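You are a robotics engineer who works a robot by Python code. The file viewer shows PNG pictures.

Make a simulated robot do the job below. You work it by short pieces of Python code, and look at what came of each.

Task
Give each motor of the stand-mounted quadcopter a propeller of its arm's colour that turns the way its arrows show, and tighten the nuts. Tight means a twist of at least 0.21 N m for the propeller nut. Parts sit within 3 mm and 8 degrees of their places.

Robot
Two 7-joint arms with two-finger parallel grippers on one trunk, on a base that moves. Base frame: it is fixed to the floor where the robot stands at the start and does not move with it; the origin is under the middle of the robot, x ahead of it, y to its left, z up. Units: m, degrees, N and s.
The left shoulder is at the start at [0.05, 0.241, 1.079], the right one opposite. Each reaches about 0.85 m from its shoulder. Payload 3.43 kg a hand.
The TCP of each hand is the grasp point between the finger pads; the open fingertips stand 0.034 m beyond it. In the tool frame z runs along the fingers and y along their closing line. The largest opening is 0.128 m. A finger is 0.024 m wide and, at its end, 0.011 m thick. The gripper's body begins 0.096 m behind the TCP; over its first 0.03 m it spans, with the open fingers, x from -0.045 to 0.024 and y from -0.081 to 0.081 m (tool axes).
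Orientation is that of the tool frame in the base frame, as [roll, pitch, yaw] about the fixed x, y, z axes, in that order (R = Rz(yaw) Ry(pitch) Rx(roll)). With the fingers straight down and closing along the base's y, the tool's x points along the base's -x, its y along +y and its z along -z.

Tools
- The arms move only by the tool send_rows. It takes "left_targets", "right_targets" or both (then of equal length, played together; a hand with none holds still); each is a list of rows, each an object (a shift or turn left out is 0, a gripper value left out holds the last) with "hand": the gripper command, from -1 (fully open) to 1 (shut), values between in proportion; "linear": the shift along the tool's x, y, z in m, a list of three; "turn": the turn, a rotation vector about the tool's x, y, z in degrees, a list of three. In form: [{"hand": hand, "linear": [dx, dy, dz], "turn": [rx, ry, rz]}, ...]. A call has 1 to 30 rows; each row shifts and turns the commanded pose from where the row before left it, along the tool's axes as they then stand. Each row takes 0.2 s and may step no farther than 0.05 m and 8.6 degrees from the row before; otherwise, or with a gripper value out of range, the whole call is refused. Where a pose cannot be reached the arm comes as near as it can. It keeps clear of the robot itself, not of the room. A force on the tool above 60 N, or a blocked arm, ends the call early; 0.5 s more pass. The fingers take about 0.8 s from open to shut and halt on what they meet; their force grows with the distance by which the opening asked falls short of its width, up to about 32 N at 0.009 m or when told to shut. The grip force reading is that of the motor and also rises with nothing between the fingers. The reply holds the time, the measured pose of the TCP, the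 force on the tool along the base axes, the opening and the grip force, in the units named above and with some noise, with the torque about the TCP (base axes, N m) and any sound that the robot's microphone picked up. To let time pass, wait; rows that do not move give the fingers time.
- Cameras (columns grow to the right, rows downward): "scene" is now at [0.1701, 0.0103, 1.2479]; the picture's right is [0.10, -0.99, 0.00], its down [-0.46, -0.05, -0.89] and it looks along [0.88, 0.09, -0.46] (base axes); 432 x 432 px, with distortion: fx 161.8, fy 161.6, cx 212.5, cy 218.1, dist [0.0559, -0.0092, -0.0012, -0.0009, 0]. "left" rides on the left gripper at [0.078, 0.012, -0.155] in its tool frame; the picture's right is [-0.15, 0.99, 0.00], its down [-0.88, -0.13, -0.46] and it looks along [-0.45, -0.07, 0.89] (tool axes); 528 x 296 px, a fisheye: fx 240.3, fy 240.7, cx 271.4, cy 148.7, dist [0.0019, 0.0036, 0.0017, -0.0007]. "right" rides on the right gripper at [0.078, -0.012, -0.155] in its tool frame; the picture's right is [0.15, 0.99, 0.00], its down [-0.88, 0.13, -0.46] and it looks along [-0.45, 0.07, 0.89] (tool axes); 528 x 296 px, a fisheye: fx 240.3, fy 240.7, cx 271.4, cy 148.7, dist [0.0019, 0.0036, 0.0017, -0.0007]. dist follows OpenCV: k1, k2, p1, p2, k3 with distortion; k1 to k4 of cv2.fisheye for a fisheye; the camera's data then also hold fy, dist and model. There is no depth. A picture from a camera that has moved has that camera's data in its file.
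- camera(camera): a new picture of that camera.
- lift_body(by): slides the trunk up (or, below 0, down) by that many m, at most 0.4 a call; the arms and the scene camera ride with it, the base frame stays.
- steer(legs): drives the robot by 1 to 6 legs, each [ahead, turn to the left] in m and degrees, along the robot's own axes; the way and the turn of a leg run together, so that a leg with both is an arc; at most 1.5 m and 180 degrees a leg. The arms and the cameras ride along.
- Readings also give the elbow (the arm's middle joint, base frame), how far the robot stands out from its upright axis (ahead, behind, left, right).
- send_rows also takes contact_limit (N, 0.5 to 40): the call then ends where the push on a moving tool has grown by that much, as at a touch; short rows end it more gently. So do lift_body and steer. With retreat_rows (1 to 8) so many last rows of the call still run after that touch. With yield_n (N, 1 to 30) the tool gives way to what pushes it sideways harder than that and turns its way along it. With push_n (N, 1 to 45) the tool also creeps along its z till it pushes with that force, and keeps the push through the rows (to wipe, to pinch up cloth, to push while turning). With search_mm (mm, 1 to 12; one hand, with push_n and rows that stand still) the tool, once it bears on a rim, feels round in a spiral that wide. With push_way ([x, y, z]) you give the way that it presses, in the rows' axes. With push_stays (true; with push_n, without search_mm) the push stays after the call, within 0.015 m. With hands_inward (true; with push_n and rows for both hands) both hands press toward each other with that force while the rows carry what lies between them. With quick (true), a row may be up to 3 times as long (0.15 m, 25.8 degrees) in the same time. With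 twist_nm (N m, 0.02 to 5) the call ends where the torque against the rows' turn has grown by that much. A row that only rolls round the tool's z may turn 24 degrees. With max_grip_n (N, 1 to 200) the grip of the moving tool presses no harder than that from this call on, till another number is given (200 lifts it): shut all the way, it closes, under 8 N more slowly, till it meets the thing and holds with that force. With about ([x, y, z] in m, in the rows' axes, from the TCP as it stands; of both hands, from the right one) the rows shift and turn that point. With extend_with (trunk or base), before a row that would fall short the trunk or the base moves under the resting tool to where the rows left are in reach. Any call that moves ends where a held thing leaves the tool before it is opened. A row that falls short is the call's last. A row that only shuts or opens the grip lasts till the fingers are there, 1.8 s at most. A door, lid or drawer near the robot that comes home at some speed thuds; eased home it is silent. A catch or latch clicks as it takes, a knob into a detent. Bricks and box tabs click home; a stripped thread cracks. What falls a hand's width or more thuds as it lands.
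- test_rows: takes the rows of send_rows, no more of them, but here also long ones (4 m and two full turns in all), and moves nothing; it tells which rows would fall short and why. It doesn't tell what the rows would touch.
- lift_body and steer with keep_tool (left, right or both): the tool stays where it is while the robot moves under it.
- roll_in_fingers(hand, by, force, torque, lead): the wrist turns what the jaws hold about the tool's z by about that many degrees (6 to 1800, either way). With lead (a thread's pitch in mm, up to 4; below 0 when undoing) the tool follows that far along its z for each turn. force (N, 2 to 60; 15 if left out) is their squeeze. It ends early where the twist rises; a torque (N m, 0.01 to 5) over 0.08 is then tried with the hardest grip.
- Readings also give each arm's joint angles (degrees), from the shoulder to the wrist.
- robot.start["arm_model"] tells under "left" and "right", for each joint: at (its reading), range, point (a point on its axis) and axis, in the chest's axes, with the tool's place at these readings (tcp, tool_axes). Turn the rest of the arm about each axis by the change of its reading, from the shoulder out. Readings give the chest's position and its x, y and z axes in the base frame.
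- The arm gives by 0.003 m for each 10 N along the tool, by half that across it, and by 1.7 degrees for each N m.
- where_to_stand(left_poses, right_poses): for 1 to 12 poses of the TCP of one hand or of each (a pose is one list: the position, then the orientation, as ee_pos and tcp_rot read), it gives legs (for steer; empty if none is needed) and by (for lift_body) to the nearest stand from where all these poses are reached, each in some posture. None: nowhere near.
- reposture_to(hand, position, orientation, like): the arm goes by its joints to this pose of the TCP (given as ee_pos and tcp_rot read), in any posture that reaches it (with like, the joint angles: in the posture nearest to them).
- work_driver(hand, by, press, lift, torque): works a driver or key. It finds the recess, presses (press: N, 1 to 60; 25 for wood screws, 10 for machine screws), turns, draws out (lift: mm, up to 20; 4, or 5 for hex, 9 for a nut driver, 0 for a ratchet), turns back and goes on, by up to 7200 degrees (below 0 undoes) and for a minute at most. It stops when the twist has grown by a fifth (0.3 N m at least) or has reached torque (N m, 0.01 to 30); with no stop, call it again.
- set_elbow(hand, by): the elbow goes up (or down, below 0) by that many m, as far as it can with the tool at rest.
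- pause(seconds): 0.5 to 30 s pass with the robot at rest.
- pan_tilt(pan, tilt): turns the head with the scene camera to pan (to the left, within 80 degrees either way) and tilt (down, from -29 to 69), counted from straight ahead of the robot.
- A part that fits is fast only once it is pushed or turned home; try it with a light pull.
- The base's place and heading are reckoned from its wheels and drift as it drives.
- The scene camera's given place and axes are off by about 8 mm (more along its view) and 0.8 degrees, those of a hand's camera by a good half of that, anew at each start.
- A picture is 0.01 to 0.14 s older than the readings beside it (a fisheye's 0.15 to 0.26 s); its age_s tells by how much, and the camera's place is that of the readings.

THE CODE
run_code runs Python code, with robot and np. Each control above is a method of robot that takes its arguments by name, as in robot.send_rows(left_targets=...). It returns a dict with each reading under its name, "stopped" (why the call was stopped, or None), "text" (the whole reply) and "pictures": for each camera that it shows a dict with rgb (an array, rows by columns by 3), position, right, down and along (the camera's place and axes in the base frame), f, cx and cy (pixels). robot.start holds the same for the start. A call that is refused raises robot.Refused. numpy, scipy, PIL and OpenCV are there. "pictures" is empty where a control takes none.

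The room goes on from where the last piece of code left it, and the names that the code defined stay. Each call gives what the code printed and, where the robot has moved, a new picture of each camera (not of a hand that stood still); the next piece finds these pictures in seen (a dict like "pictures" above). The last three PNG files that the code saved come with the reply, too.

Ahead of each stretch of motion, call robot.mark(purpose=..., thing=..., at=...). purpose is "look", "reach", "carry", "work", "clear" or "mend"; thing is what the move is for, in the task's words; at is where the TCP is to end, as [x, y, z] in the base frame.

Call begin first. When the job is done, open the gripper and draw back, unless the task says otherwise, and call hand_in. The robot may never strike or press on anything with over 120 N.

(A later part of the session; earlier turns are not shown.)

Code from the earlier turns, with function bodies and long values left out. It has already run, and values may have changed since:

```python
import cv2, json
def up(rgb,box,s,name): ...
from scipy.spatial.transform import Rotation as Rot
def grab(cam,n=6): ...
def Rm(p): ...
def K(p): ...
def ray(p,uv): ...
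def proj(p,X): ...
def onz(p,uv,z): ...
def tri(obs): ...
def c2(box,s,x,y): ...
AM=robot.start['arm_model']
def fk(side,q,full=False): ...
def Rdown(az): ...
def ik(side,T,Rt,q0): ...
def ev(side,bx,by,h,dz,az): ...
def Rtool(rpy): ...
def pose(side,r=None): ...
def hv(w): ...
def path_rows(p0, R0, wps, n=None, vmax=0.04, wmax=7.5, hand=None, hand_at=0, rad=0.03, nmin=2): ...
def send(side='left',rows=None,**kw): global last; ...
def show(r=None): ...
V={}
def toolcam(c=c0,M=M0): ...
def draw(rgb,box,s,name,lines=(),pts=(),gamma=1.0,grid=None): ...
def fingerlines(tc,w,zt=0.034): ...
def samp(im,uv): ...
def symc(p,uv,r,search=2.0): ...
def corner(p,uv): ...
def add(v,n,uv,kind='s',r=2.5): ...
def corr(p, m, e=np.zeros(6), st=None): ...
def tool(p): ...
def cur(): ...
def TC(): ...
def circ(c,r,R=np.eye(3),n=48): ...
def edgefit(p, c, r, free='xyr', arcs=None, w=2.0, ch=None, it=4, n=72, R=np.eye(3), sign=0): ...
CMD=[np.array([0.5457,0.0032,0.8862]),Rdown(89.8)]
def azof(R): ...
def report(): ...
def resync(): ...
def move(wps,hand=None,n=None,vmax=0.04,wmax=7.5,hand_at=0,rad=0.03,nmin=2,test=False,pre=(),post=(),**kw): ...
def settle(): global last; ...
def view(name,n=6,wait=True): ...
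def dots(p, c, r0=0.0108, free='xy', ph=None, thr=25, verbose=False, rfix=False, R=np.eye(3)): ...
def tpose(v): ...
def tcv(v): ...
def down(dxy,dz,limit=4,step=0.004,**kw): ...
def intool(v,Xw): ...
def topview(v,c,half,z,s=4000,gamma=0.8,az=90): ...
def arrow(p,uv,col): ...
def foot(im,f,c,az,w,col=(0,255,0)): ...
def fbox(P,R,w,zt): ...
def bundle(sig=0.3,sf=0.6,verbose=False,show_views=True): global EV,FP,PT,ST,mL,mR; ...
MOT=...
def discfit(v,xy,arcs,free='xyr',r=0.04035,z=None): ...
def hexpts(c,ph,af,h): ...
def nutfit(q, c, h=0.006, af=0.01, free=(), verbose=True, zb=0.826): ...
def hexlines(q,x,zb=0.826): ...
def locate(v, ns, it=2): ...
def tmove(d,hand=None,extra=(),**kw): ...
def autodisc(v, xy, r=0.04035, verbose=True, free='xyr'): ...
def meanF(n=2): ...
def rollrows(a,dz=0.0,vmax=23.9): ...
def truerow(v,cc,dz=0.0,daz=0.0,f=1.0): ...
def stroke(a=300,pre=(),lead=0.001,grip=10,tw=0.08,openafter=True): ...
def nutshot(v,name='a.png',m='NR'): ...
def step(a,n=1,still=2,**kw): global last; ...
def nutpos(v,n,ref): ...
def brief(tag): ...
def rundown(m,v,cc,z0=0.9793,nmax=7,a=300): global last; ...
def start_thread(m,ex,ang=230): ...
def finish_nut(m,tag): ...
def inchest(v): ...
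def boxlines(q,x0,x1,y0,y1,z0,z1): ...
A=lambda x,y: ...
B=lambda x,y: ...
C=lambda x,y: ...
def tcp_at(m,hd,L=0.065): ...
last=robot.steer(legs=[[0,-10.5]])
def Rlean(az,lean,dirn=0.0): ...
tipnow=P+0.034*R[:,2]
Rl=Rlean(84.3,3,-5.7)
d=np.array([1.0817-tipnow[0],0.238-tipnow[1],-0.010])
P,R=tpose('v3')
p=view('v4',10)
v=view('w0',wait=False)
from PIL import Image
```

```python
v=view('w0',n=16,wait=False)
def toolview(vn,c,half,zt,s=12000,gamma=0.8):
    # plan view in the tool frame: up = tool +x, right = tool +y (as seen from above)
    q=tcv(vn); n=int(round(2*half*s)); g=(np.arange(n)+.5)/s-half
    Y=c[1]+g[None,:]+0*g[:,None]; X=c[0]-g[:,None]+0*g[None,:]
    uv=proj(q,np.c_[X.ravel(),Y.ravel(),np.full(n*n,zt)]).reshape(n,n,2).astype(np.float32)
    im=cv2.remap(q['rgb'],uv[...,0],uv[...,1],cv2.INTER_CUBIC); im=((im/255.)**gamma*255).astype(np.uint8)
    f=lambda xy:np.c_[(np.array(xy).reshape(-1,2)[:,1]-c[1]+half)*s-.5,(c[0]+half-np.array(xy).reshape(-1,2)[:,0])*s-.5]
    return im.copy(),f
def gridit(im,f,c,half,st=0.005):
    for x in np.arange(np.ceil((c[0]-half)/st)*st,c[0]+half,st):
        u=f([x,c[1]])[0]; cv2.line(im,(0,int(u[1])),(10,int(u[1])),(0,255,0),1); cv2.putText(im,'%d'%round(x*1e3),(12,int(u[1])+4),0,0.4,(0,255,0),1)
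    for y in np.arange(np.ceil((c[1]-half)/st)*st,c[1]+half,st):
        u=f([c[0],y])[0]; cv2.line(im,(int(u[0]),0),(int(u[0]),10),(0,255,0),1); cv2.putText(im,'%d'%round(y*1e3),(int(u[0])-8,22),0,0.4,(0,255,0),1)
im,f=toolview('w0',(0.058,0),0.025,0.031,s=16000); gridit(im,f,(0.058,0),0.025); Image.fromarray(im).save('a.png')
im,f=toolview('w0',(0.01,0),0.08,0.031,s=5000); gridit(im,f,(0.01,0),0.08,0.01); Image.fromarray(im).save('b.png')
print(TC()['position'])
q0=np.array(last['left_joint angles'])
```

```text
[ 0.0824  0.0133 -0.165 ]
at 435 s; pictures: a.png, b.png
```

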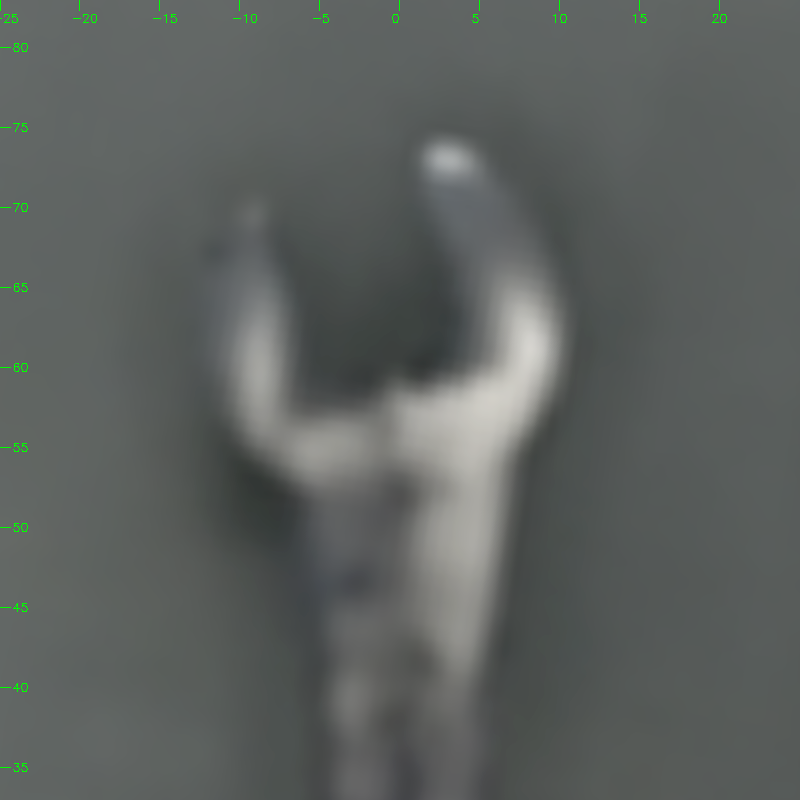

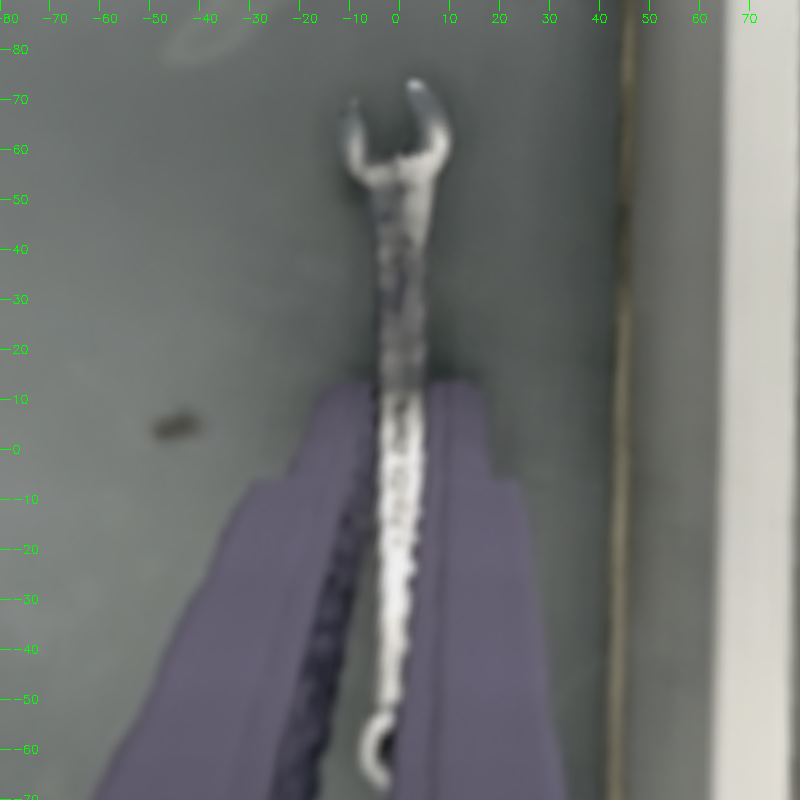

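```python
JAW=np.array([0.0639,-0.0021,0.032]); JA=15.0
def ud(a): return np.array([np.cos(np.radians(a)),np.sin(np.radians(a)),0])
def onnut(xy,az,s=0.0,z=0.9755):
    R=Rdown(az); p=np.array([xy[0],xy[1],0])-R@JAW-s*ud(az+JA); p[2]=z; return p
def tst(wps):
    rows=[];p,R=CMD[0],CMD[1]
    for P,a in wps:
        R2=Rdown(a) if np.isscalar(a) else a
        rows.append(dict(linear=[float(x) for x in R.T@(np.array(P)-p)],turn=[float(x) for x in np.degrees(Rot.from_matrix(R.T@R2).as_rotvec())])); p,R=np.array(P),R2
    return robot.test_rows(left_targets=rows)['text']
up=[((1.06,0.24,0.91),Rlean(84.3,3,-5.7)),((1.0,0.25,0.99),120)]
print(tst(up+[(onnut(MOT['FR'],169,0.02),169),(onnut(MOT['FR'],169),169),(onnut(MOT['FR'],129),129)]))
for az in (159,219):
    print(az,onnut(MOT['FL'],az,0.02),tst(up+[(onnut(MOT['FR'],169,0.02),169),(onnut(MOT['FL'],az,0.015),az),(onnut(MOT['FL'],az),az),(onnut(MOT['FL'],az-35),az-35)]))
for m,az in (('NL',156),('NL',216),('NR',199),('NR',139)):
    print(m,az,tst(up+[(onnut(MOT['FR'],169,0.02),169),(onnut(MOT[m],az,0.015),az),(onnut(MOT[m],az),az),(onnut(MOT[m],az-35),az-35)]))
```

```text
every row is in reach
159 [0.9841 0.4996 0.9755] left hand would fall short: row 4 (row 4: the arm is stretched; short by 0.01 m and 0.0 degrees; another posture of the arm reaches the last pose; with extend_with the robot looks for a place from which the rows are in reach)
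219 [0.9639 0.5806 0.9755] left hand would fall short: row 4, 5, 6 (row 4: the arm is stretched; short by 0.062 m and 10.0 degrees; no clear posture reaches the last pose from here; it does with the tool turned by [11.0, -10.0, 0.0] degrees about the base axes; with extend_with the robot looks for a place from which the rows are in reach)
NL 156 every row is in reach
NL 216 every row is in reach
NR 199 every row is in reach
NR 139 left hand would fall short: row 6 (row 6: joint 4 at its end (1 is at the shoulder); short by 0.024 m and 21.0 degrees; the last pose is in reach with the trunk moved by -0.05 m; with extend_with the robot looks for a place from which the rows are in reach)
at 435 s; pictures: scene
```

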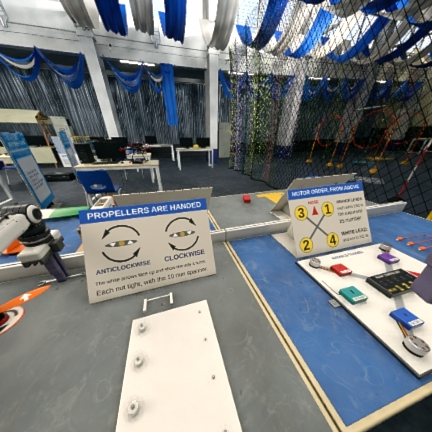

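```python
C0=np.array(last['chest position']); CA=np.array(last['chest axes'])
print(AM['left']['range'])
# chest axes: find convention
p,R=fk('left',q0); 
for nm,A in (('rows',CA.T),('cols',CA)): print(nm,C0+A@p)
```

```text
[[-66.0, 170.0], [-23.0, 147.0], [-147.0, 147.0], [2.0, 144.0], [-164.0, 164.0], [-115.0, 115.0], [-172.0, 172.0]]
rows [1.0791 0.2385 0.8545]
cols [0.4858 0.764  0.8545]
at 435 s; pictures: none, as the robot has not moved
```

```python
def ikb(P,az,q,dz=0):
    Rt=Rdown(az) if np.isscalar(az) else az
    return ik('left',CA@(np.array(P)-C0-[0,0,dz]),CA@Rt,np.array(q,float))
for dz in (0,0.04,0.08):
    print('dz',dz)
    for m,az in (('FR',169),('FR',49),('FL',159),('FL',39),('FL',-21),('NL',156),('NL',216),('NR',199)):
        q=q0.copy(); q[6]=np.clip(-93.6+((az-84.3) if az>0 else az+360-84.3)-20,-170,170); q[3]=50
        for s,a in ((0.015,az),(0,az),(0,az-30)):
            qq,e=ikb(onnut(MOT[m],a,s),a,q,dz); q=qq
            print(m,a,s,qq.round(0),round(e,1))
```

```text
dz 0
FR 169 0.015 [  75.   79.  -60.   79.   84. -105.   17.] 0.0
FR 169 0 [  84.   82.  -71.   84.   88. -103.   19.] 0.0
FR 139 0 [  92.   82.  -80.   89.   90. -102.   -5.] 0.0
FR 49 0.015 [ 57.  94. -45. 114.  97. -99. -80.] 0.0
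FR 49 0 [ 48.  96. -39. 112.  98. -97. -84.] 0.0
FR 19 0 [  45.  107.  -41.  115.  103.  -90. -118.] 0.0
FL 159 0.015 [ 98.  65. -42.   8.  35. -99. -53.] 3.6
FL 159 0 [103.  64. -44.   2.  32. -98. -56.] 4.7
FL 129 0 [  83.   85.  -64.   48.   77. -103.  -61.] 0.0
FL 39 0.015 [  67.  110.  -65.   80.   97.  -94. -140.] 0.0
FL 39 0 [  58.  110.  -61.   76.  100.  -92. -143.] 0.0
FL 9 0 [  81.  110.  -73.   78.   90.  -98. -172.] 18.0
FL -21 0.015 [ 69. 111. -68.  67.  96. -95. 145.] 0.0
FL -21 0 [ 57. 110. -62.  63. 101. -91. 144.] 0.0
FL -51 0 [ 46. 104. -51.  48. 100. -93. 106.] 0.0
NL 156 0.015 [ 78. 130. -76.  91.  98. -94. -32.] 0.0
NL 156 0 [ 74. 133. -77.  93. 101. -91. -34.] 0.0
NL 126 0 [ 77. 138. -77. 102. 100. -92. -60.] 0.0
NL 216 0.015 [ 80. 127. -77.  73.  95. -96.  12.] 0.0
NL 216 0 [ 73. 131. -78.  78. 101. -91.  14.] 0.0
NL 186 0 [ 71. 131. -77.  84. 103. -89. -10.] 0.0
NR 199 0.015 [ 77. 133. -70. 130. 103. -92.  47.] 0.0
NR 199 0 [ 77. 134. -70. 133. 104. -92.  49.] 0.0
NR 169 0 [ 74. 130. -66. 136. 105. -91.  26.] 0.0
dz 0.04
FR 169 0.015 [  63.   79.  -53.   80.   83. -100.   17.] 0.0
FR 169 0 [ 67.  83. -59.  85.  86. -98.  19.] 0.0
FR 139 0 [ 73.  82. -65.  90.  88. -97.  -5.] 0.0
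FR 49 0.015 [ 56.  95. -53. 115.  94. -92. -81.] 0.0
FR 49 0 [ 53.  97. -51. 113.  95. -91. -84.] 0.0
FR 19 0 [  51.  105.  -53.  116.   98.  -85. -118.] 0.0
FL 159 0.015 [ 90.  66. -42.   8.  42. -95. -53.] 1.2
FL 159 0 [ 94.  65. -42.   2.  39. -94. -56.] 7.2
FL 129 0 [ 71.  87. -62.  50.  83. -96. -60.] 0.0
FL 39 0.015 [  70.  110.  -74.   81.   97.  -88. -140.] 0.0
FL 39 0 [  66.  109.  -72.   77.   98.  -87. -143.] 0.0
FL 9 0 [  84.  111.  -82.   78.   90.  -92. -172.] 16.7
FL -21 0.015 [ 73. 111. -78.  68.  97. -89. 146.] 0.0
FL -21 0 [ 66. 109. -74.  65.  99. -87. 145.] 0.0
FL -51 0 [ 62. 102. -68.  50.  98. -89. 107.] 0.0
NL 156 0.015 [ 82. 130. -84.  92.  95. -90. -32.] 0.0
NL 156 0 [ 78. 133. -84.  94.  98. -86. -33.] 0.0
NL 126 0 [ 79. 137. -84. 103.  98. -86. -59.] 0.0
NL 216 0.015 [ 85. 127. -85.  75.  92. -92.  13.] 0.0
NL 216 0 [ 79. 130. -85.  79.  98. -88.  14.] 0.0
NL 186 0 [ 76. 131. -84.  86.  99. -86. -10.] 0.0
NR 199 0.015 [ 77. 133. -79. 131.  98. -86.  47.] 0.0
NR 199 0 [ 78. 134. -79. 134.  98. -86.  49.] 0.0
NR 169 0 [ 76. 130. -76. 138.  98. -86.  27.] 0.0
dz 0.08
FR 169 0.015 [ 54.  79. -49.  80.  83. -94.  17.] 0.0
FR 169 0 [ 55.  82. -53.  85.  86. -92.  19.] 0.0
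FR 139 0 [ 59.  82. -57.  90.  86. -92.  -5.] 0.0
FR 49 0.015 [ 54.  95. -59. 116.  91. -85. -81.] 0.0
FR 49 0 [ 53.  96. -58. 114.  92. -84. -84.] 0.0
FR 19 0 [  52.  104.  -61.  116.   94.  -79. -117.] 0.0
FL 159 0.015 [ 81.  66. -39.   8.  47. -91. -52.] 0.8
FL 159 0 [ 63.  76. -42.  29.  68. -94. -43.] 0.0
FL 129 0 [ 51.  87. -50.  50.  88. -90. -60.] 0.0
FL 39 0.015 [  70.  110.  -81.   82.   98.  -81. -140.] 0.0
FL 39 0 [  69.  108.  -81.   77.   98.  -81. -143.] 0.0
FL 9 0 [  88.  111.  -91.   78.   90.  -86. -172.] 16.1
FL -21 0.015 [ 74. 110. -86.  68.  99. -82. 146.] 0.0
FL -21 0 [ 70. 108. -83.  65. 101. -82. 145.] 0.0
FL -51 0 [ 69. 101. -81.  50. 100. -84. 107.] 0.0
NL 156 0.015 [ 83. 130. -91.  93.  94. -83. -32.] 0.0
NL 156 0 [ 79. 132. -91.  94.  97. -80. -33.] 0.0
NL 126 0 [ 77. 136. -91. 103.  97. -78. -59.] 0.0
NL 216 0.015 [ 89. 127. -92.  75.  91. -87.  13.] 0.0
NL 216 0 [ 84. 130. -92.  80.  95. -84.  15.] 0.0
NL 186 0 [ 80. 130. -92.  86.  97. -81.  -9.] 0.0
NR 199 0.015 [ 74. 132. -86. 131.  93. -77.  48.] 0.0
NR 199 0 [ 74. 133. -86. 135.  92. -77.  50.] 0.0
NR 169 0 [ 73. 129. -84. 138.  91. -77.  28.] 0.0
at 435 s; pictures: none, as the robot has not moved
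```

```python
AZ=49
P=onnut(MOT['FR'],AZ,0.017,0.992); print(P)
robot.mark(purpose='carry',thing='10 mm spanner to the far-right propeller nut',at=[float(x) for x in P])
move([((1.074,0.238,0.90),Rlean(84.3,3,-5.7)),((0.985,0.228,1.012),70),(P+[0.03,0.003,0.016],AZ+2),(P,AZ)],vmax=0.03,rad=0.04)
v=view('sFR0',n=16)
Image.fromarray(v['rgb']).resize((1056,592),Image.LANCZOS).save('w0.png')
im,f=toolview('sFR0',(0.068,0),0.025,0.031,s=16000); gridit(im,f,(0.068,0),0.025); Image.fromarray(im).save('a.png')
```

```text
[0.8267 0.2086 0.992 ]
t 438.1 stop: None | pos [0.828, 0.2103, 0.9934] [179.9, 0.2, 49.0] F [0.1, 0.7, 0.5] T [-0.01, 0.0, -0.02] open 0.0099 31.9 q [65.4, 92.7, -50.1, 113.4, 97.3, -103.5, -79.9] elb [0.6313, 0.4268, 1.1584] chest z 1.1457
   >> left joints allow a turn about the tool's z of: [90.0, -250.0]
   >> stops so far: 2
   cam pose [0.8279 0.21   0.9936] - CMD mm [1.2 1.4 1.6] read-CMD [1.3 1.7 1.4] tilt [-0.14 -0.09] az 48.9
at 439 s; pictures: scene, left, w0.png, a.png
```

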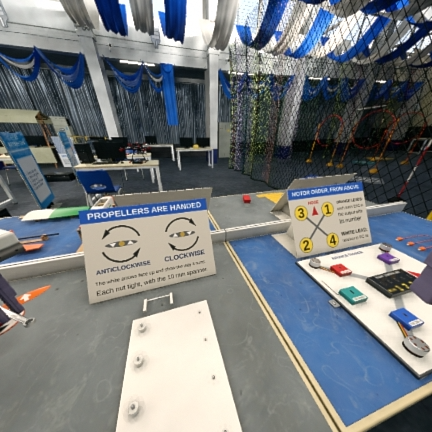

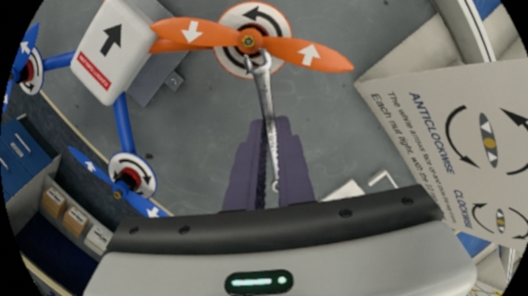

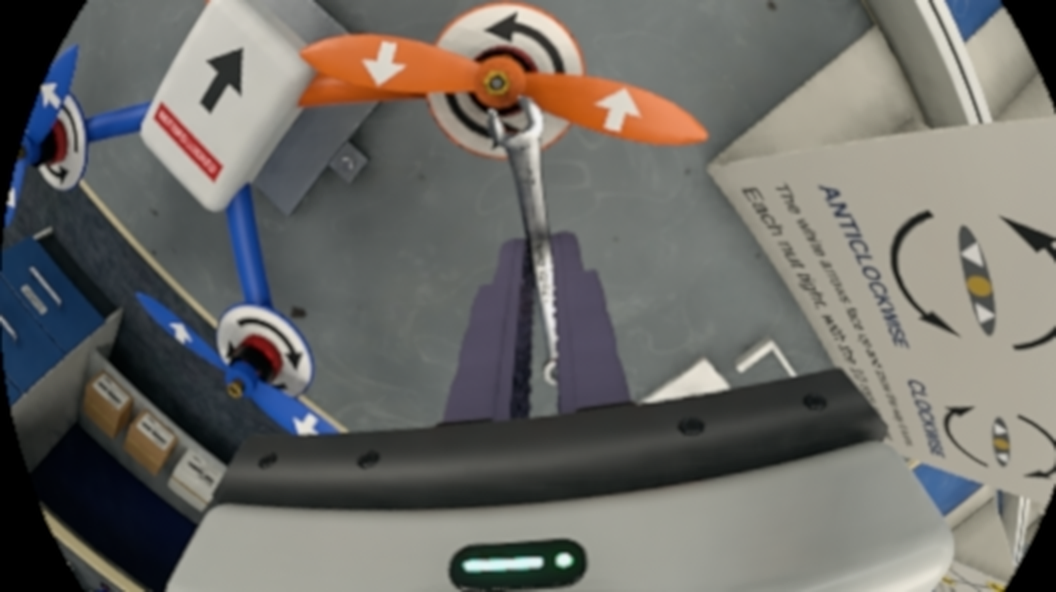

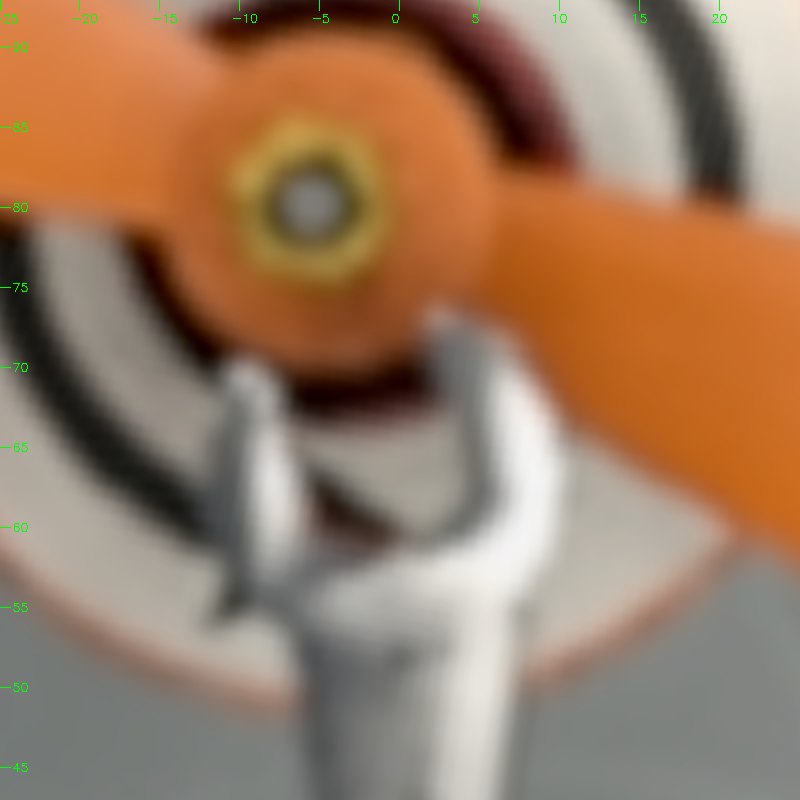

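```python
v=view('sFR0',n=30,wait=False)
def nutfit(vn,xy,blue=False,zt=0.9465,show_=True):
    P,R=tpose(vn); X=intool(vn,[xy[0],xy[1],zt]); q=tcv(vn); im=q['rgb'].astype(float)
    feat=(im[...,0]-im[...,2])/ (im.sum(2)+30) if blue else (im[...,1])/(im[...,0]+10)
    feat=np.repeat(feat[...,None],3,2)
    c=X.copy()
    a=np.radians(np.arange(0,360,5)); U=np.c_[np.cos(a),-np.sin(a),0*a]   # angle CCW from above, from tool x
    rs=np.arange(0.0042,0.0078,0.0001)
    for it in range(5):
        pr=np.array([samp(feat,proj(q,c+r*U))[:,0] for r in rs])
        lo=pr[-4:].mean(0); hi=np.median(pr[:3].mean(0))
        rr=rs[0]+np.clip((pr-lo)/(hi-lo),0,1).sum(0)*0.0001
        A=np.c_[np.ones_like(a),np.cos(a),np.sin(a),np.cos(6*a),np.sin(6*a),np.cos(2*a),np.sin(2*a)]
        k=np.linalg.lstsq(A,rr,rcond=None)[0]; c=c+[k[1],-k[2],0]
    ph=np.degrees(np.arctan2(k[4],k[3]))/6
    print('nut in tool',c.round(4),'r',(k[0]*1e3).round(2),'amp6',(np.hypot(k[3],k[4])*1e3).round(3),'corner dir from tool x',round(ph,1),'world corner az',round((azof(R)+ph)%60,1),'rms',(np.std(rr-A@k)*1e3).round(3))
    return c,ph
c,ph=nutfit('sFR0',MOT['FR'])
cd,r=autodisc('sFR0',MOT['FR'])
im,f=toolview('sFR0',c[:2],0.012,c[2],s=32000)
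a=np.radians(ph+60*np.arange(7)); H=c[:2]+0.00577*np.c_[np.cos(a),-np.sin(a)]
im2=im.copy();cv2.polylines(im2,[np.round(f(H)).astype(np.int32)],False,(0,255,0),1,cv2.LINE_AA)
Image.fromarray(np.hstack([im,im2])).save('a.png')
im,f=topview('sFR0',(0.77,0.38),0.28,0.937,s=1500); Image.fromarray(im).save('b.png')
```

```text
nut in tool [ 0.0801 -0.007   0.0463] r 5.59 amp6 0.133 corner dir from tool x 14.5 world corner az 3.4 rms 0.089
disc [0.8746 0.2743 0.9055] r 0.04019 rms 0.07 n 79 axis in tool at nut level [ 0.0801 -0.007   0.0473]
at 439 s; pictures: a.png, b.png
```

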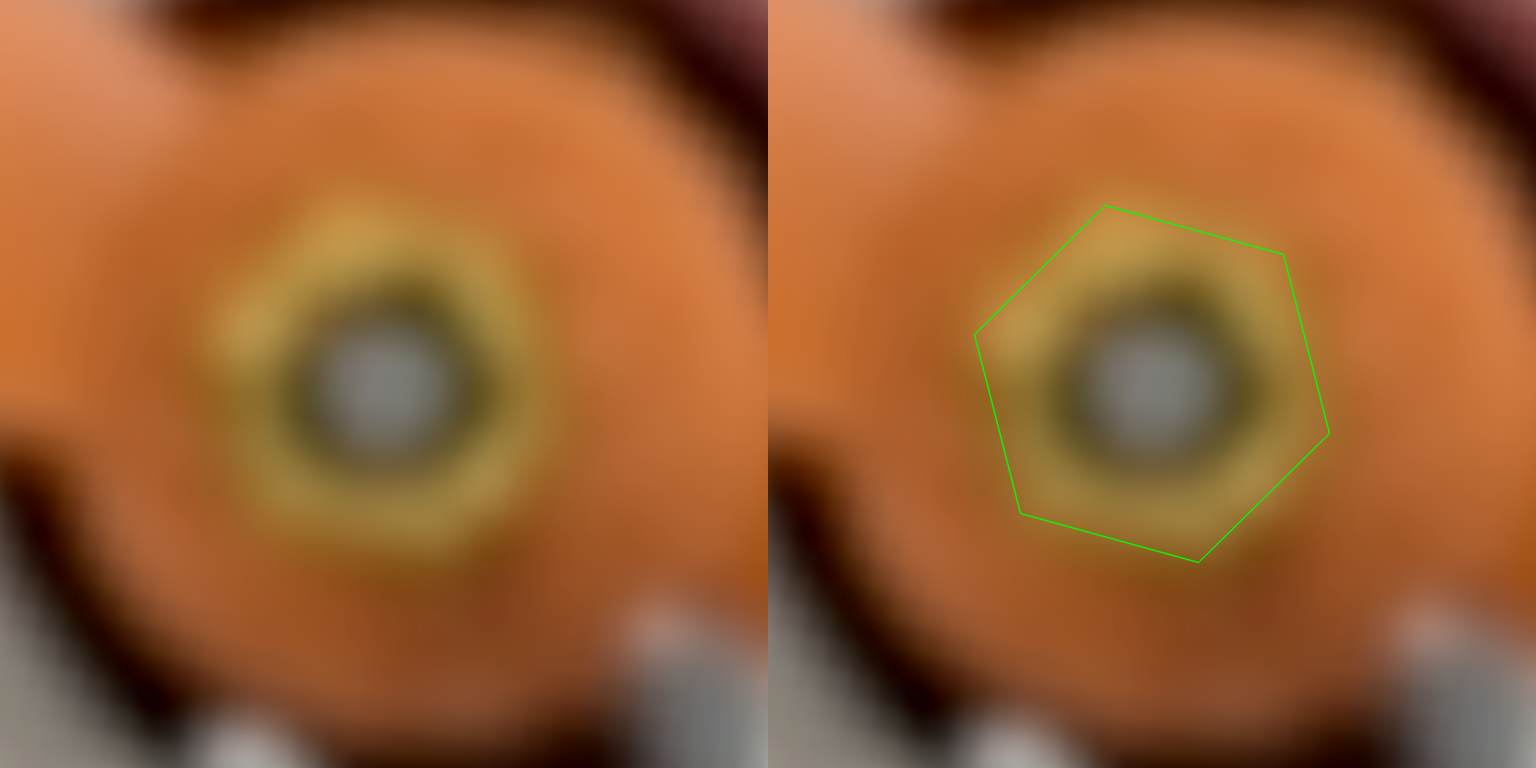

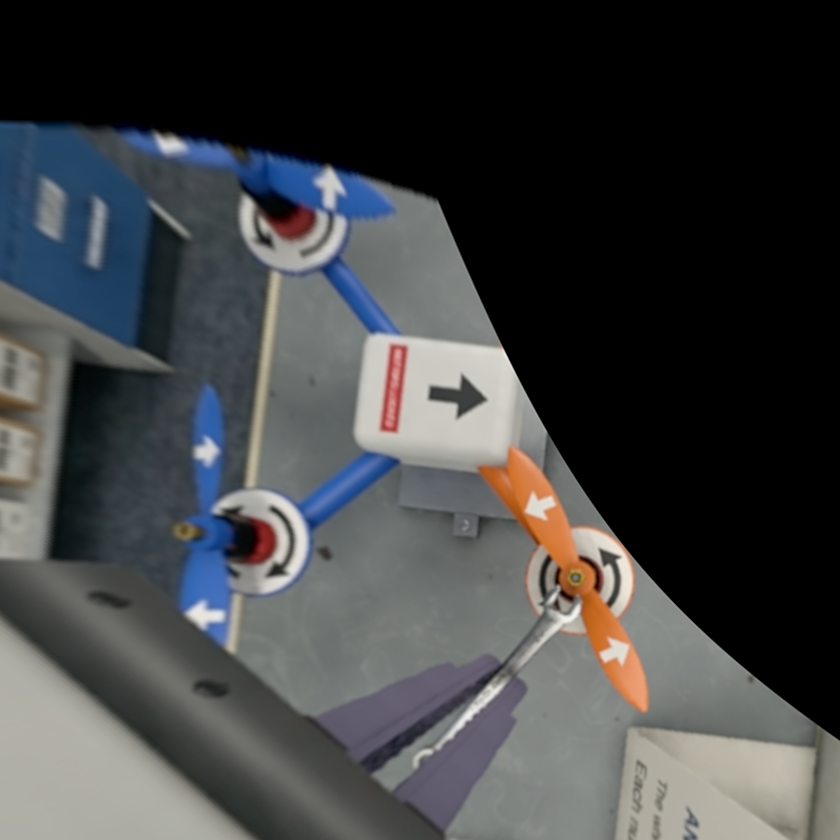

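```python
JAW=np.array([0.0643,-0.0020,0.032])
U_=np.array([np.cos(np.radians(JA)),-np.sin(np.radians(JA)),0]); N_=np.array([np.sin(np.radians(JA)),np.cos(np.radians(JA)),0])
def rel(c): d=np.r_[c[:2]-JAW[:2],0]; print('along %.2f  lateral %.2f mm'%(d@U_*1e3,d@N_*1e3)); return d@U_,d@N_
s,l=rel(c)
d=CMD[1]@(l*N_)
robot.mark(purpose='reach',thing='far-right propeller nut, with the spanner jaw',at=[float(x) for x in onnut(MOT['FR'],AZ)])
down(d[:2],0.0185,limit=2.0,step=0.005)
v=view('sFR1',n=24)
c,ph=nutfit('sFR1',MOT['FR']); cd,r=autodisc('sFR1',MOT['FR']); s,l=rel(c)
print(last['left_mean force'],last['left_wrist_torque'])
im,f=toolview('sFR1',(0.068,0),0.025,0.031,s=16000); gridit(im,f,(0.068,0),0.025)
def jawlines(im,f):
    for sg in (1,-1):
        L=np.array([JAW+sg*0.0052*N_+t*U_ for t in (-0.004,0.025)])[:,:2]; cv2.polylines(im,[np.round(f(L)).astype(np.int32)],False,(0,255,0),1,cv2.LINE_AA)
jawlines(im,f); Image.fromarray(im).save('a.png')
```

```text
along 16.61  lateral -0.76 mm
t 439.9 stop: None | pos [0.8285, 0.2093, 0.976] [179.9, 0.2, 49.0] F [-0.1, 0.4, -1.4] T [-0.04, -0.02, 0.01] open 0.0099 32.2 q [63.5, 93.7, -51.9, 114.3, 96.5, -99.9, -80.0] elb [0.6253, 0.427, 1.1571] chest z 1.1457
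   >> left joints allow a turn about the tool's z of: [90.0, -250.0]
   >> stops so far: 2
   cam pose [0.8266 0.2082 0.977 ] - CMD mm [ 0.6 -0.7  3.5] read-CMD [2.5 0.4 2.5] tilt [-0.07 -0.1 ] az 49.0
nut in tool [ 0.0812 -0.0066  0.0283] r 5.5 amp6 0.151 corner dir from tool x 14.2 world corner az 3.2 rms 0.077
disc [0.8747 0.2745 0.9055] r 0.04013 rms 0.08 n 68 axis in tool at nut level [ 0.081  -0.0068  0.0293]
along 17.49  lateral -0.10 mm
[-0.21, -0.04, -0.28] [0.01, 0.01, 0.02]
at 440 s; pictures: scene, left, a.png
```

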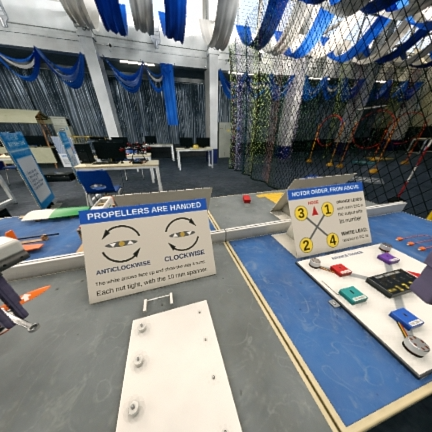

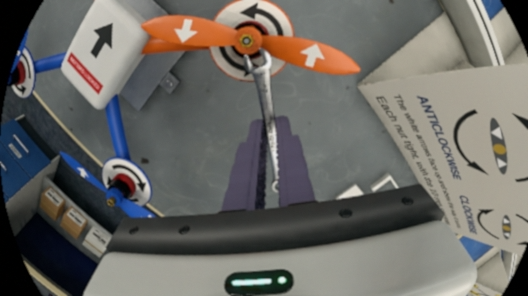

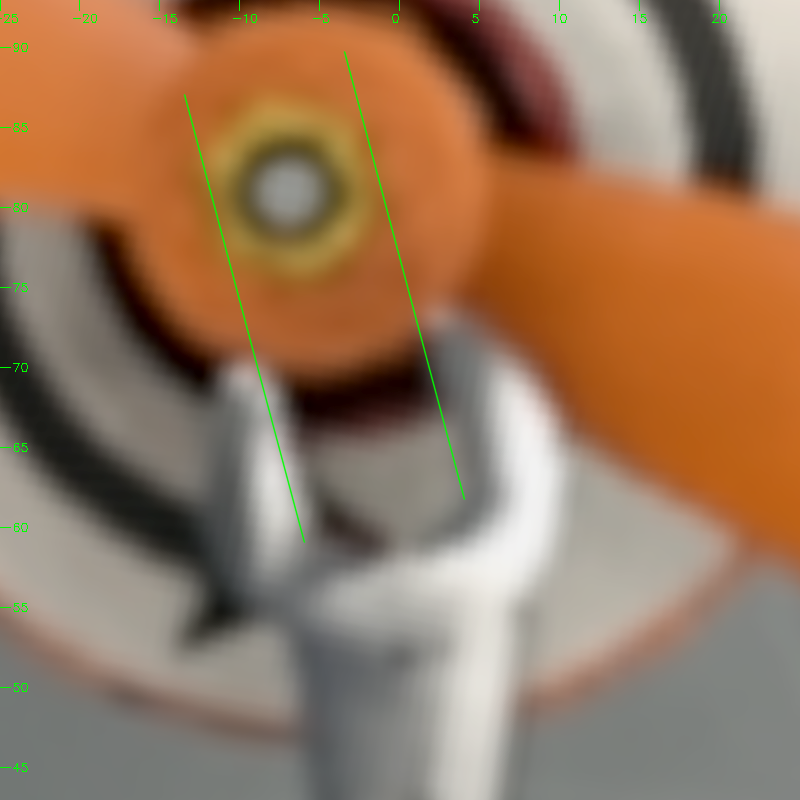

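```python
def slide(s,l=0.0,dz=0.0,limit=4,turn=0.0):
    rows=[]
    d0=l*N_+np.array([0,0,dz])+0.002*U_
    rows.append(dict(linear=[float(x) for x in d0]))
    n=int(np.ceil((s-0.002)/0.003)); rows+=[dict(linear=[float(x) for x in (s-0.002)/n*U_])]*n
    send('left',rows,contact_limit=limit); CMD[0]=CMD[0]+CMD[1]@(s*U_+l*N_+np.array([0,0,dz])); report()
    if last['stopped']: resync()
def look(vn,m,blue=False):
    v=view(vn,n=20)
    cd,r=autodisc(vn,MOT[m]); c=intool(vn,[cd[0],cd[1],0.9445]); s,l=rel(c)
    print('F',last['left_mean force'],'T',last['left_wrist_torque'],'open',last['left_opening'],'pos',last['left_ee_pos'],last['left_tcp_rot'])
    im,f=toolview(vn,(0.068,0),0.025,0.031,s=16000); gridit(im,f,(0.068,0),0.025); jawlines(im,f); Image.fromarray(im).save('a.png')
    return c,s,l
slide(0.0171,-0.0001,0.0015)
c,s,l=look('sFR2','FR')
```

```text
t 441.6 stop: stopped in row 3 (left hand): the force on the tool changed by as much as was asked; the commanded pose now lies on the row's line, as far along as the tool got | pos [0.8272, 0.2121, 0.9743] [179.9, 0.3, 49.0] F [-0.6, -0.2, -0.4] T [-0.02, 0.02, 0.03] open 0.0099 32.6 q [63.2, 94.1, -52.1, 114.3, 96.5, -99.4, -80.5] elb [0.6235, 0.4293, 1.1601] chest z 1.1457
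   >> left joints allow a turn about the tool's z of: [90.0, -250.0]
   >> stops so far: 2
   >> stopped in row 3 (left hand): the force on the tool changed by as much as was asked; the commanded pose now lies on the row's line, as far along as the tool got
   cam pose [0.8263 0.2103 0.9754] - CMD mm [ -7.1 -14.1   3.4] read-CMD [ -6.2 -12.3   2.3] tilt [-0.16 -0.06] az 49.0
disc [0.8746 0.275  0.9055] r 0.04041 rms 0.11 n 70 axis in tool at nut level [ 0.0796 -0.0058  0.0291]
along 15.72  lateral 0.31 mm
F [-0.39, -1.19, -0.12] T [-0.08, 0.07, -0.01] open 0.0099 pos [0.8273, 0.2121, 0.9743] [179.9, 0.3, 49.0]
at 442 s; pictures: scene, a.png
```

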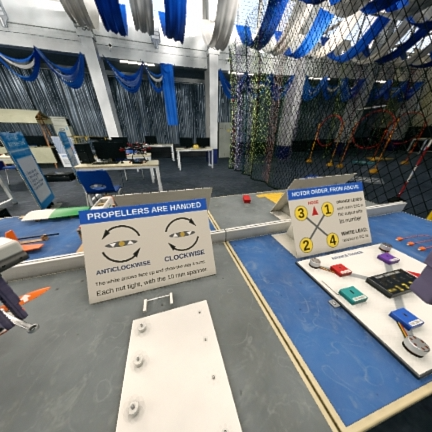

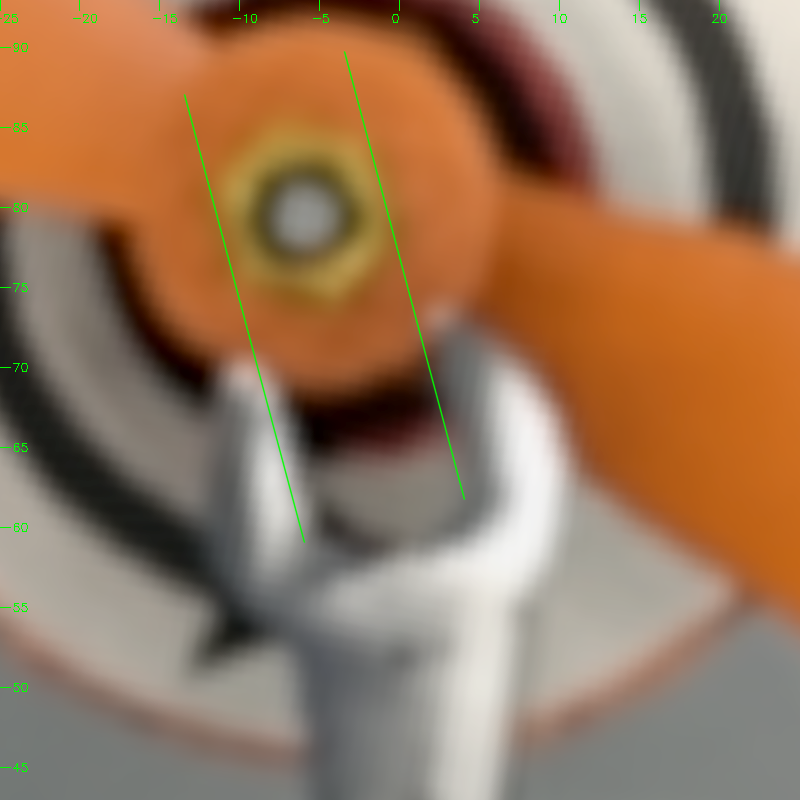

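```python
robot.mark(purpose='mend',thing='spanner jaw onto the far-right propeller nut, 3 mm higher',at=[float(x) for x in onnut(MOT['FR'],AZ,0,0.978)])
rows=[dict(linear=[float(x) for x in -0.001*U_+0.0002*N_+np.array([0,0,-0.0015])]),dict(linear=[0,0,-0.0015])]+[dict(linear=[float(x) for x in 0.0163/6*U_])]*6
send('left',rows,contact_limit=4); CMD[0]=CMD[0]+CMD[1]@(0.0153*U_+0.0002*N_+np.array([0,0,-0.003])); report()
if last['stopped']: resync()
c,s,l=look('sFR3','FR')
```

```text
t 443.9 stop: stopped in row 6 (left hand): the force on the tool changed by as much as was asked; the commanded pose now lies on the row's line, as far along as the tool got | pos [0.829, 0.2147, 0.9777] [179.9, 0.2, 49.0] F [-0.3, 0.3, -0.7] T [0.0, -0.02, 0.0] open 0.0099 32.0 q [63.2, 94.4, -51.7, 113.6, 96.6, -99.8, -81.5] elb [0.6231, 0.4262, 1.1614] chest z 1.1457
   >> left joints allow a turn about the tool's z of: [90.0, -250.0]
   >> stops so far: 2
   >> stopped in row 6 (left hand): the force on the tool changed by as much as was asked; the commanded pose now lies on the row's line, as far along as the tool got
   cam pose [0.8295 0.2163 0.9769] - CMD mm [-4.1 -8.6 -0.9] read-CMD [ -4.7 -10.2  -0.1] tilt [-0.06  0.03] az 49.0
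disc [0.8749 0.2746 0.9055] r 0.04032 rms 0.11 n 87 axis in tool at nut level [ 0.0746 -0.0044  0.0317]
along 10.56  lateral 0.33 mm
F [-0.36, -0.18, -0.45] T [0.01, 0.01, -0.02] open 0.0099 pos [0.8291, 0.2147, 0.9777] [179.9, 0.2, 49.0]
at 444 s; pictures: scene, left, a.png
```

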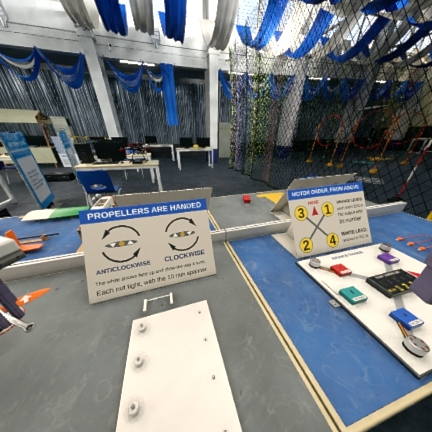

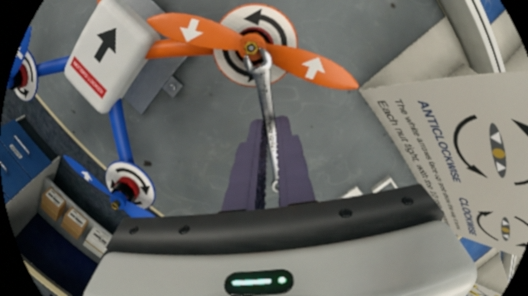

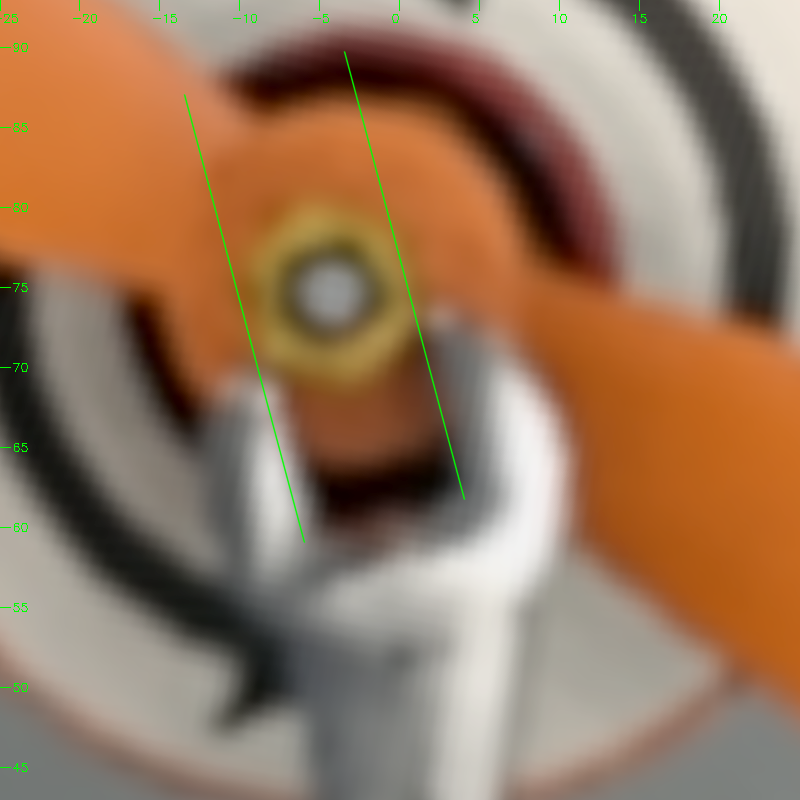

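```python
v=view('sFR3',n=40,wait=False)
def jawview(vn,half=0.016,s=20000,zt=0.032,t0=0.003,gamma=0.8):
    q=tcv(vn); n=int(round(2*half*s)); g=(np.arange(n)+.5)/s-half
    Pn=JAW[None,None,:]+g[None,:,None]*N_+(t0-g[:,None,None])*U_; Pn[...,2]=zt
    uv=proj(q,Pn.reshape(-1,3)).reshape(n,n,2).astype(np.float32)
    im=cv2.remap(q['rgb'],uv[...,0],uv[...,1],cv2.INTER_LANCZOS4); return im,g
ims=[]
for vn in ('w0','sFR0','sFR2','sFR3'):
    im,g=jawview(vn); im=((im/255.)**0.8*255).astype(np.uint8)
    for y in (-0.005,0,0.005):
        x=int(round((y+0.016)*20000)); im[::8,x]=(0,255,0); im[1::8,x]=(0,255,0)
    for t in (-0.005,0,0.005,0.01):
        y=int(round((0.003-t+0.016)*20000)); im[y,::8]=(0,255,0)
    ims.append(im)
Image.fromarray(np.vstack([np.hstack(ims[:2]),np.hstack(ims[2:])])).save('a.png')
np.set_printoptions(linewidth=220)
for vn in ('w0','sFR0','sFR2','sFR3'):
    q=tcv(vn); ls=np.arange(-0.012,0.0121,0.001)
    for t in (0.0,0.003):
        I=np.mean([samp(q['rgb'].astype(float),proj(q,np.array([JAW+(t+dt)*U_+l*N_ for l in ls]))) for dt in (-.0005,0,.0005)],0)
        print(vn,t,'lum',I.mean(1).round(0).astype(int)); print('       r-b',(I[:,0]-I[:,2]).round(0).astype(int))
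print('         ',(ls*1e3).round(0).astype(int))
c,ph=nutfit('sFR3',MOT['FR']); rel(c)
```

```text
w0 0.0 lum [ 65  67  78  94 115 122 101  69  53  51  52  53  52  51  50  49  48  52  67  81  92  94  88  76  61]
       r-b [-3 -5 -5 -4 -1 -1 -2 -3 -4 -3 -2 -3 -3 -3 -3 -3 -3 -4 -5 -4 -3 -2 -2 -3 -3]
w0 0.003 lum [67 67 70 76 83 88 84 67 56 56 58 60 61 60 59 58 56 62 75 82 82 80 74 65 60]
       r-b [-2 -4 -5 -6 -6 -5 -5 -5 -4 -3 -3 -3 -3 -3 -3 -3 -4 -5 -7 -7 -7 -6 -4 -3 -2]
sFR0 0.0 lum [ 21  43  58  68 113 183 205 154  86  80 108 124 130 130 130 127 126 120 102 105 156 210 227 195 127]
       r-b [ 1 -1 -2 -1  2  5  7 10 12 13 14 17 20 20 21 20 19 15  9  5  4  5 11 29 64]
sFR0 0.003 lum [ 83 109 102  81  83 120 159 139  87  56  40  35  31  26  26  24  27  45  72  92 116 152 156 116  84]
       r-b [ 11  12  10   5   2   4   8  13  16  18  19  21  23  24  24  24  21  14   7   2   3   9  27  60 103]
sFR2 0.0 lum [ 76  84  71  71 112 182 204 148  82  62  63  64  62  55  54  61  69  73  79 101 153 208 228 197 126]
       r-b [ 8  7  3  1  2  4  5  7  9 12 17 24 30 34 36 38 37 28 15  6  4  4  8 24 56]
sFR2 0.003 lum [103 100  90  79  85 121 161 135  57   8   5   7   8   8   8   9  16  34  62  85 109 145 146 108  77]
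       r-b [17 17 14  8  4  3  3  3  6  9 13 17 19 19 20 22 24 17  7  2  3 12 30 59 96]
sFR3 0.0 lum [101  88  70  71 112 180 201 141  59  28  34  42  46  45  41  38  34  42  69 101 153 206 226 195 126]
       r-b [16 10  4  0  2  4  6 10 21 36 48 55 59 58 54 47 38 25 11  4  3  4  8 25 57]
sFR3 0.003 lum [ 92  69  58  67  84 119 158 138  82  64  65  65  64  63  58  51  48  52  68  86 110 147 152 113  79]
       r-b [16 12  7  3  2  4 11 27 54 79 90 92 91 88 81 72 59 41 20  7  4 11 28 57 95]
          [-12 -11 -10  -9  -8  -7  -6  -5  -4  -3  -2  -1   0   1   2   3   4   5   6   7   8   9  10  11  12]
nut in tool [ 0.0744 -0.0042  0.0307] r 5.65 amp6 0.312 corner dir from tool x 15.7 world corner az 4.7 rms 0.443
along 10.34  lateral 0.53 mm
at 444 s; pictures: a.png
```

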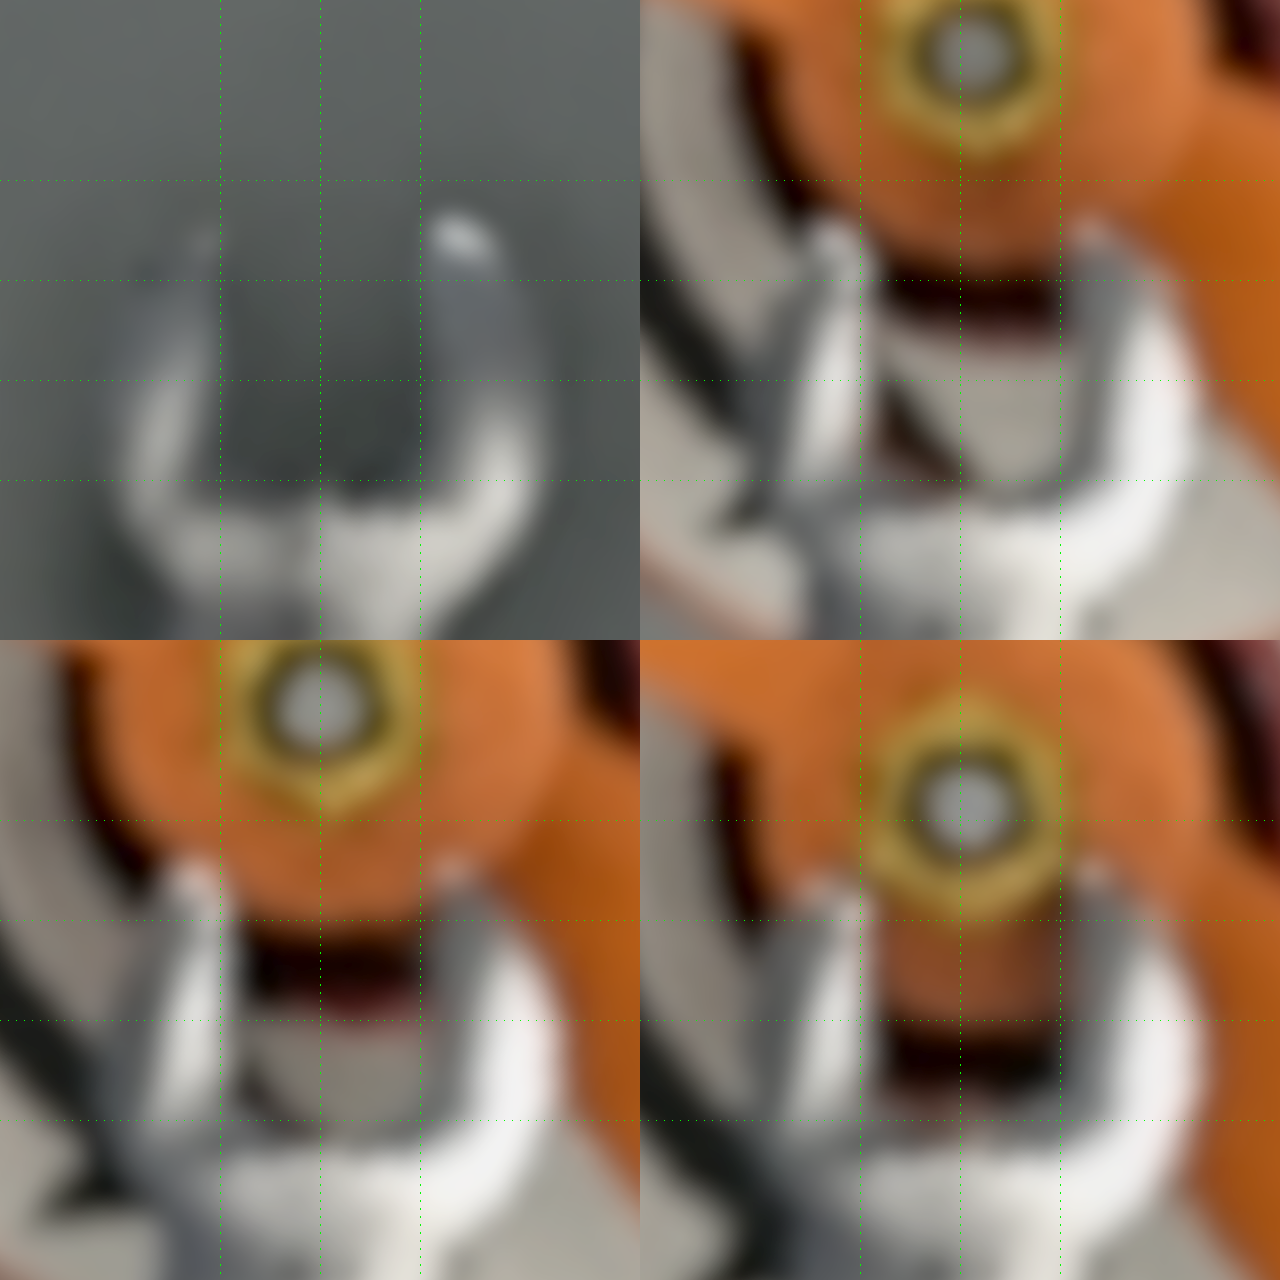

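```python
JAW=JAW+0.00027*N_
robot.mark(purpose='work',thing='spanner jaw onto the far-right propeller nut',at=[float(x) for x in onnut(MOT['FR'],AZ,0,0.9775)])
fl=lambda a:[float(x) for x in a]
rows=[dict(linear=fl(0.0002*N_))]*2+[dict(linear=[0,0,0])]*5
send('left',rows,push_n=6,push_way=fl(U_)); print(last['text'].split('stops so far')[1]); resync()
c,s,l=look('sFR4','FR')
```

```text
t 446.0 stop: None | pos [0.8343, 0.2245, 0.9781] [-180.0, 0.5, 48.9] F [-5.7, -4.4, 0.5] T [-0.16, 0.14, 0.11] open 0.0099 31.7 q [62.8, 95.1, -51.9, 111.6, 96.8, -99.5, -83.9] elb [0.6206, 0.4279, 1.1623] chest z 1.1452
   >> left joints allow a turn about the tool's z of: [80.0, -250.0]
   >> stops so far: 2
: 2
disc [0.875  0.2744 0.9055] r 0.04036 rms 0.1 n 93 axis in tool at nut level [ 0.0646 -0.0019  0.0314]
along 0.29  lateral -0.12 mm
F [-5.28, -4.57, 0.13] T [-0.11, 0.15, 0.08] open 0.0099 pos [0.8343, 0.2245, 0.9782] [-180.0, 0.5, 48.9]
at 447 s; pictures: scene, left, a.png
```

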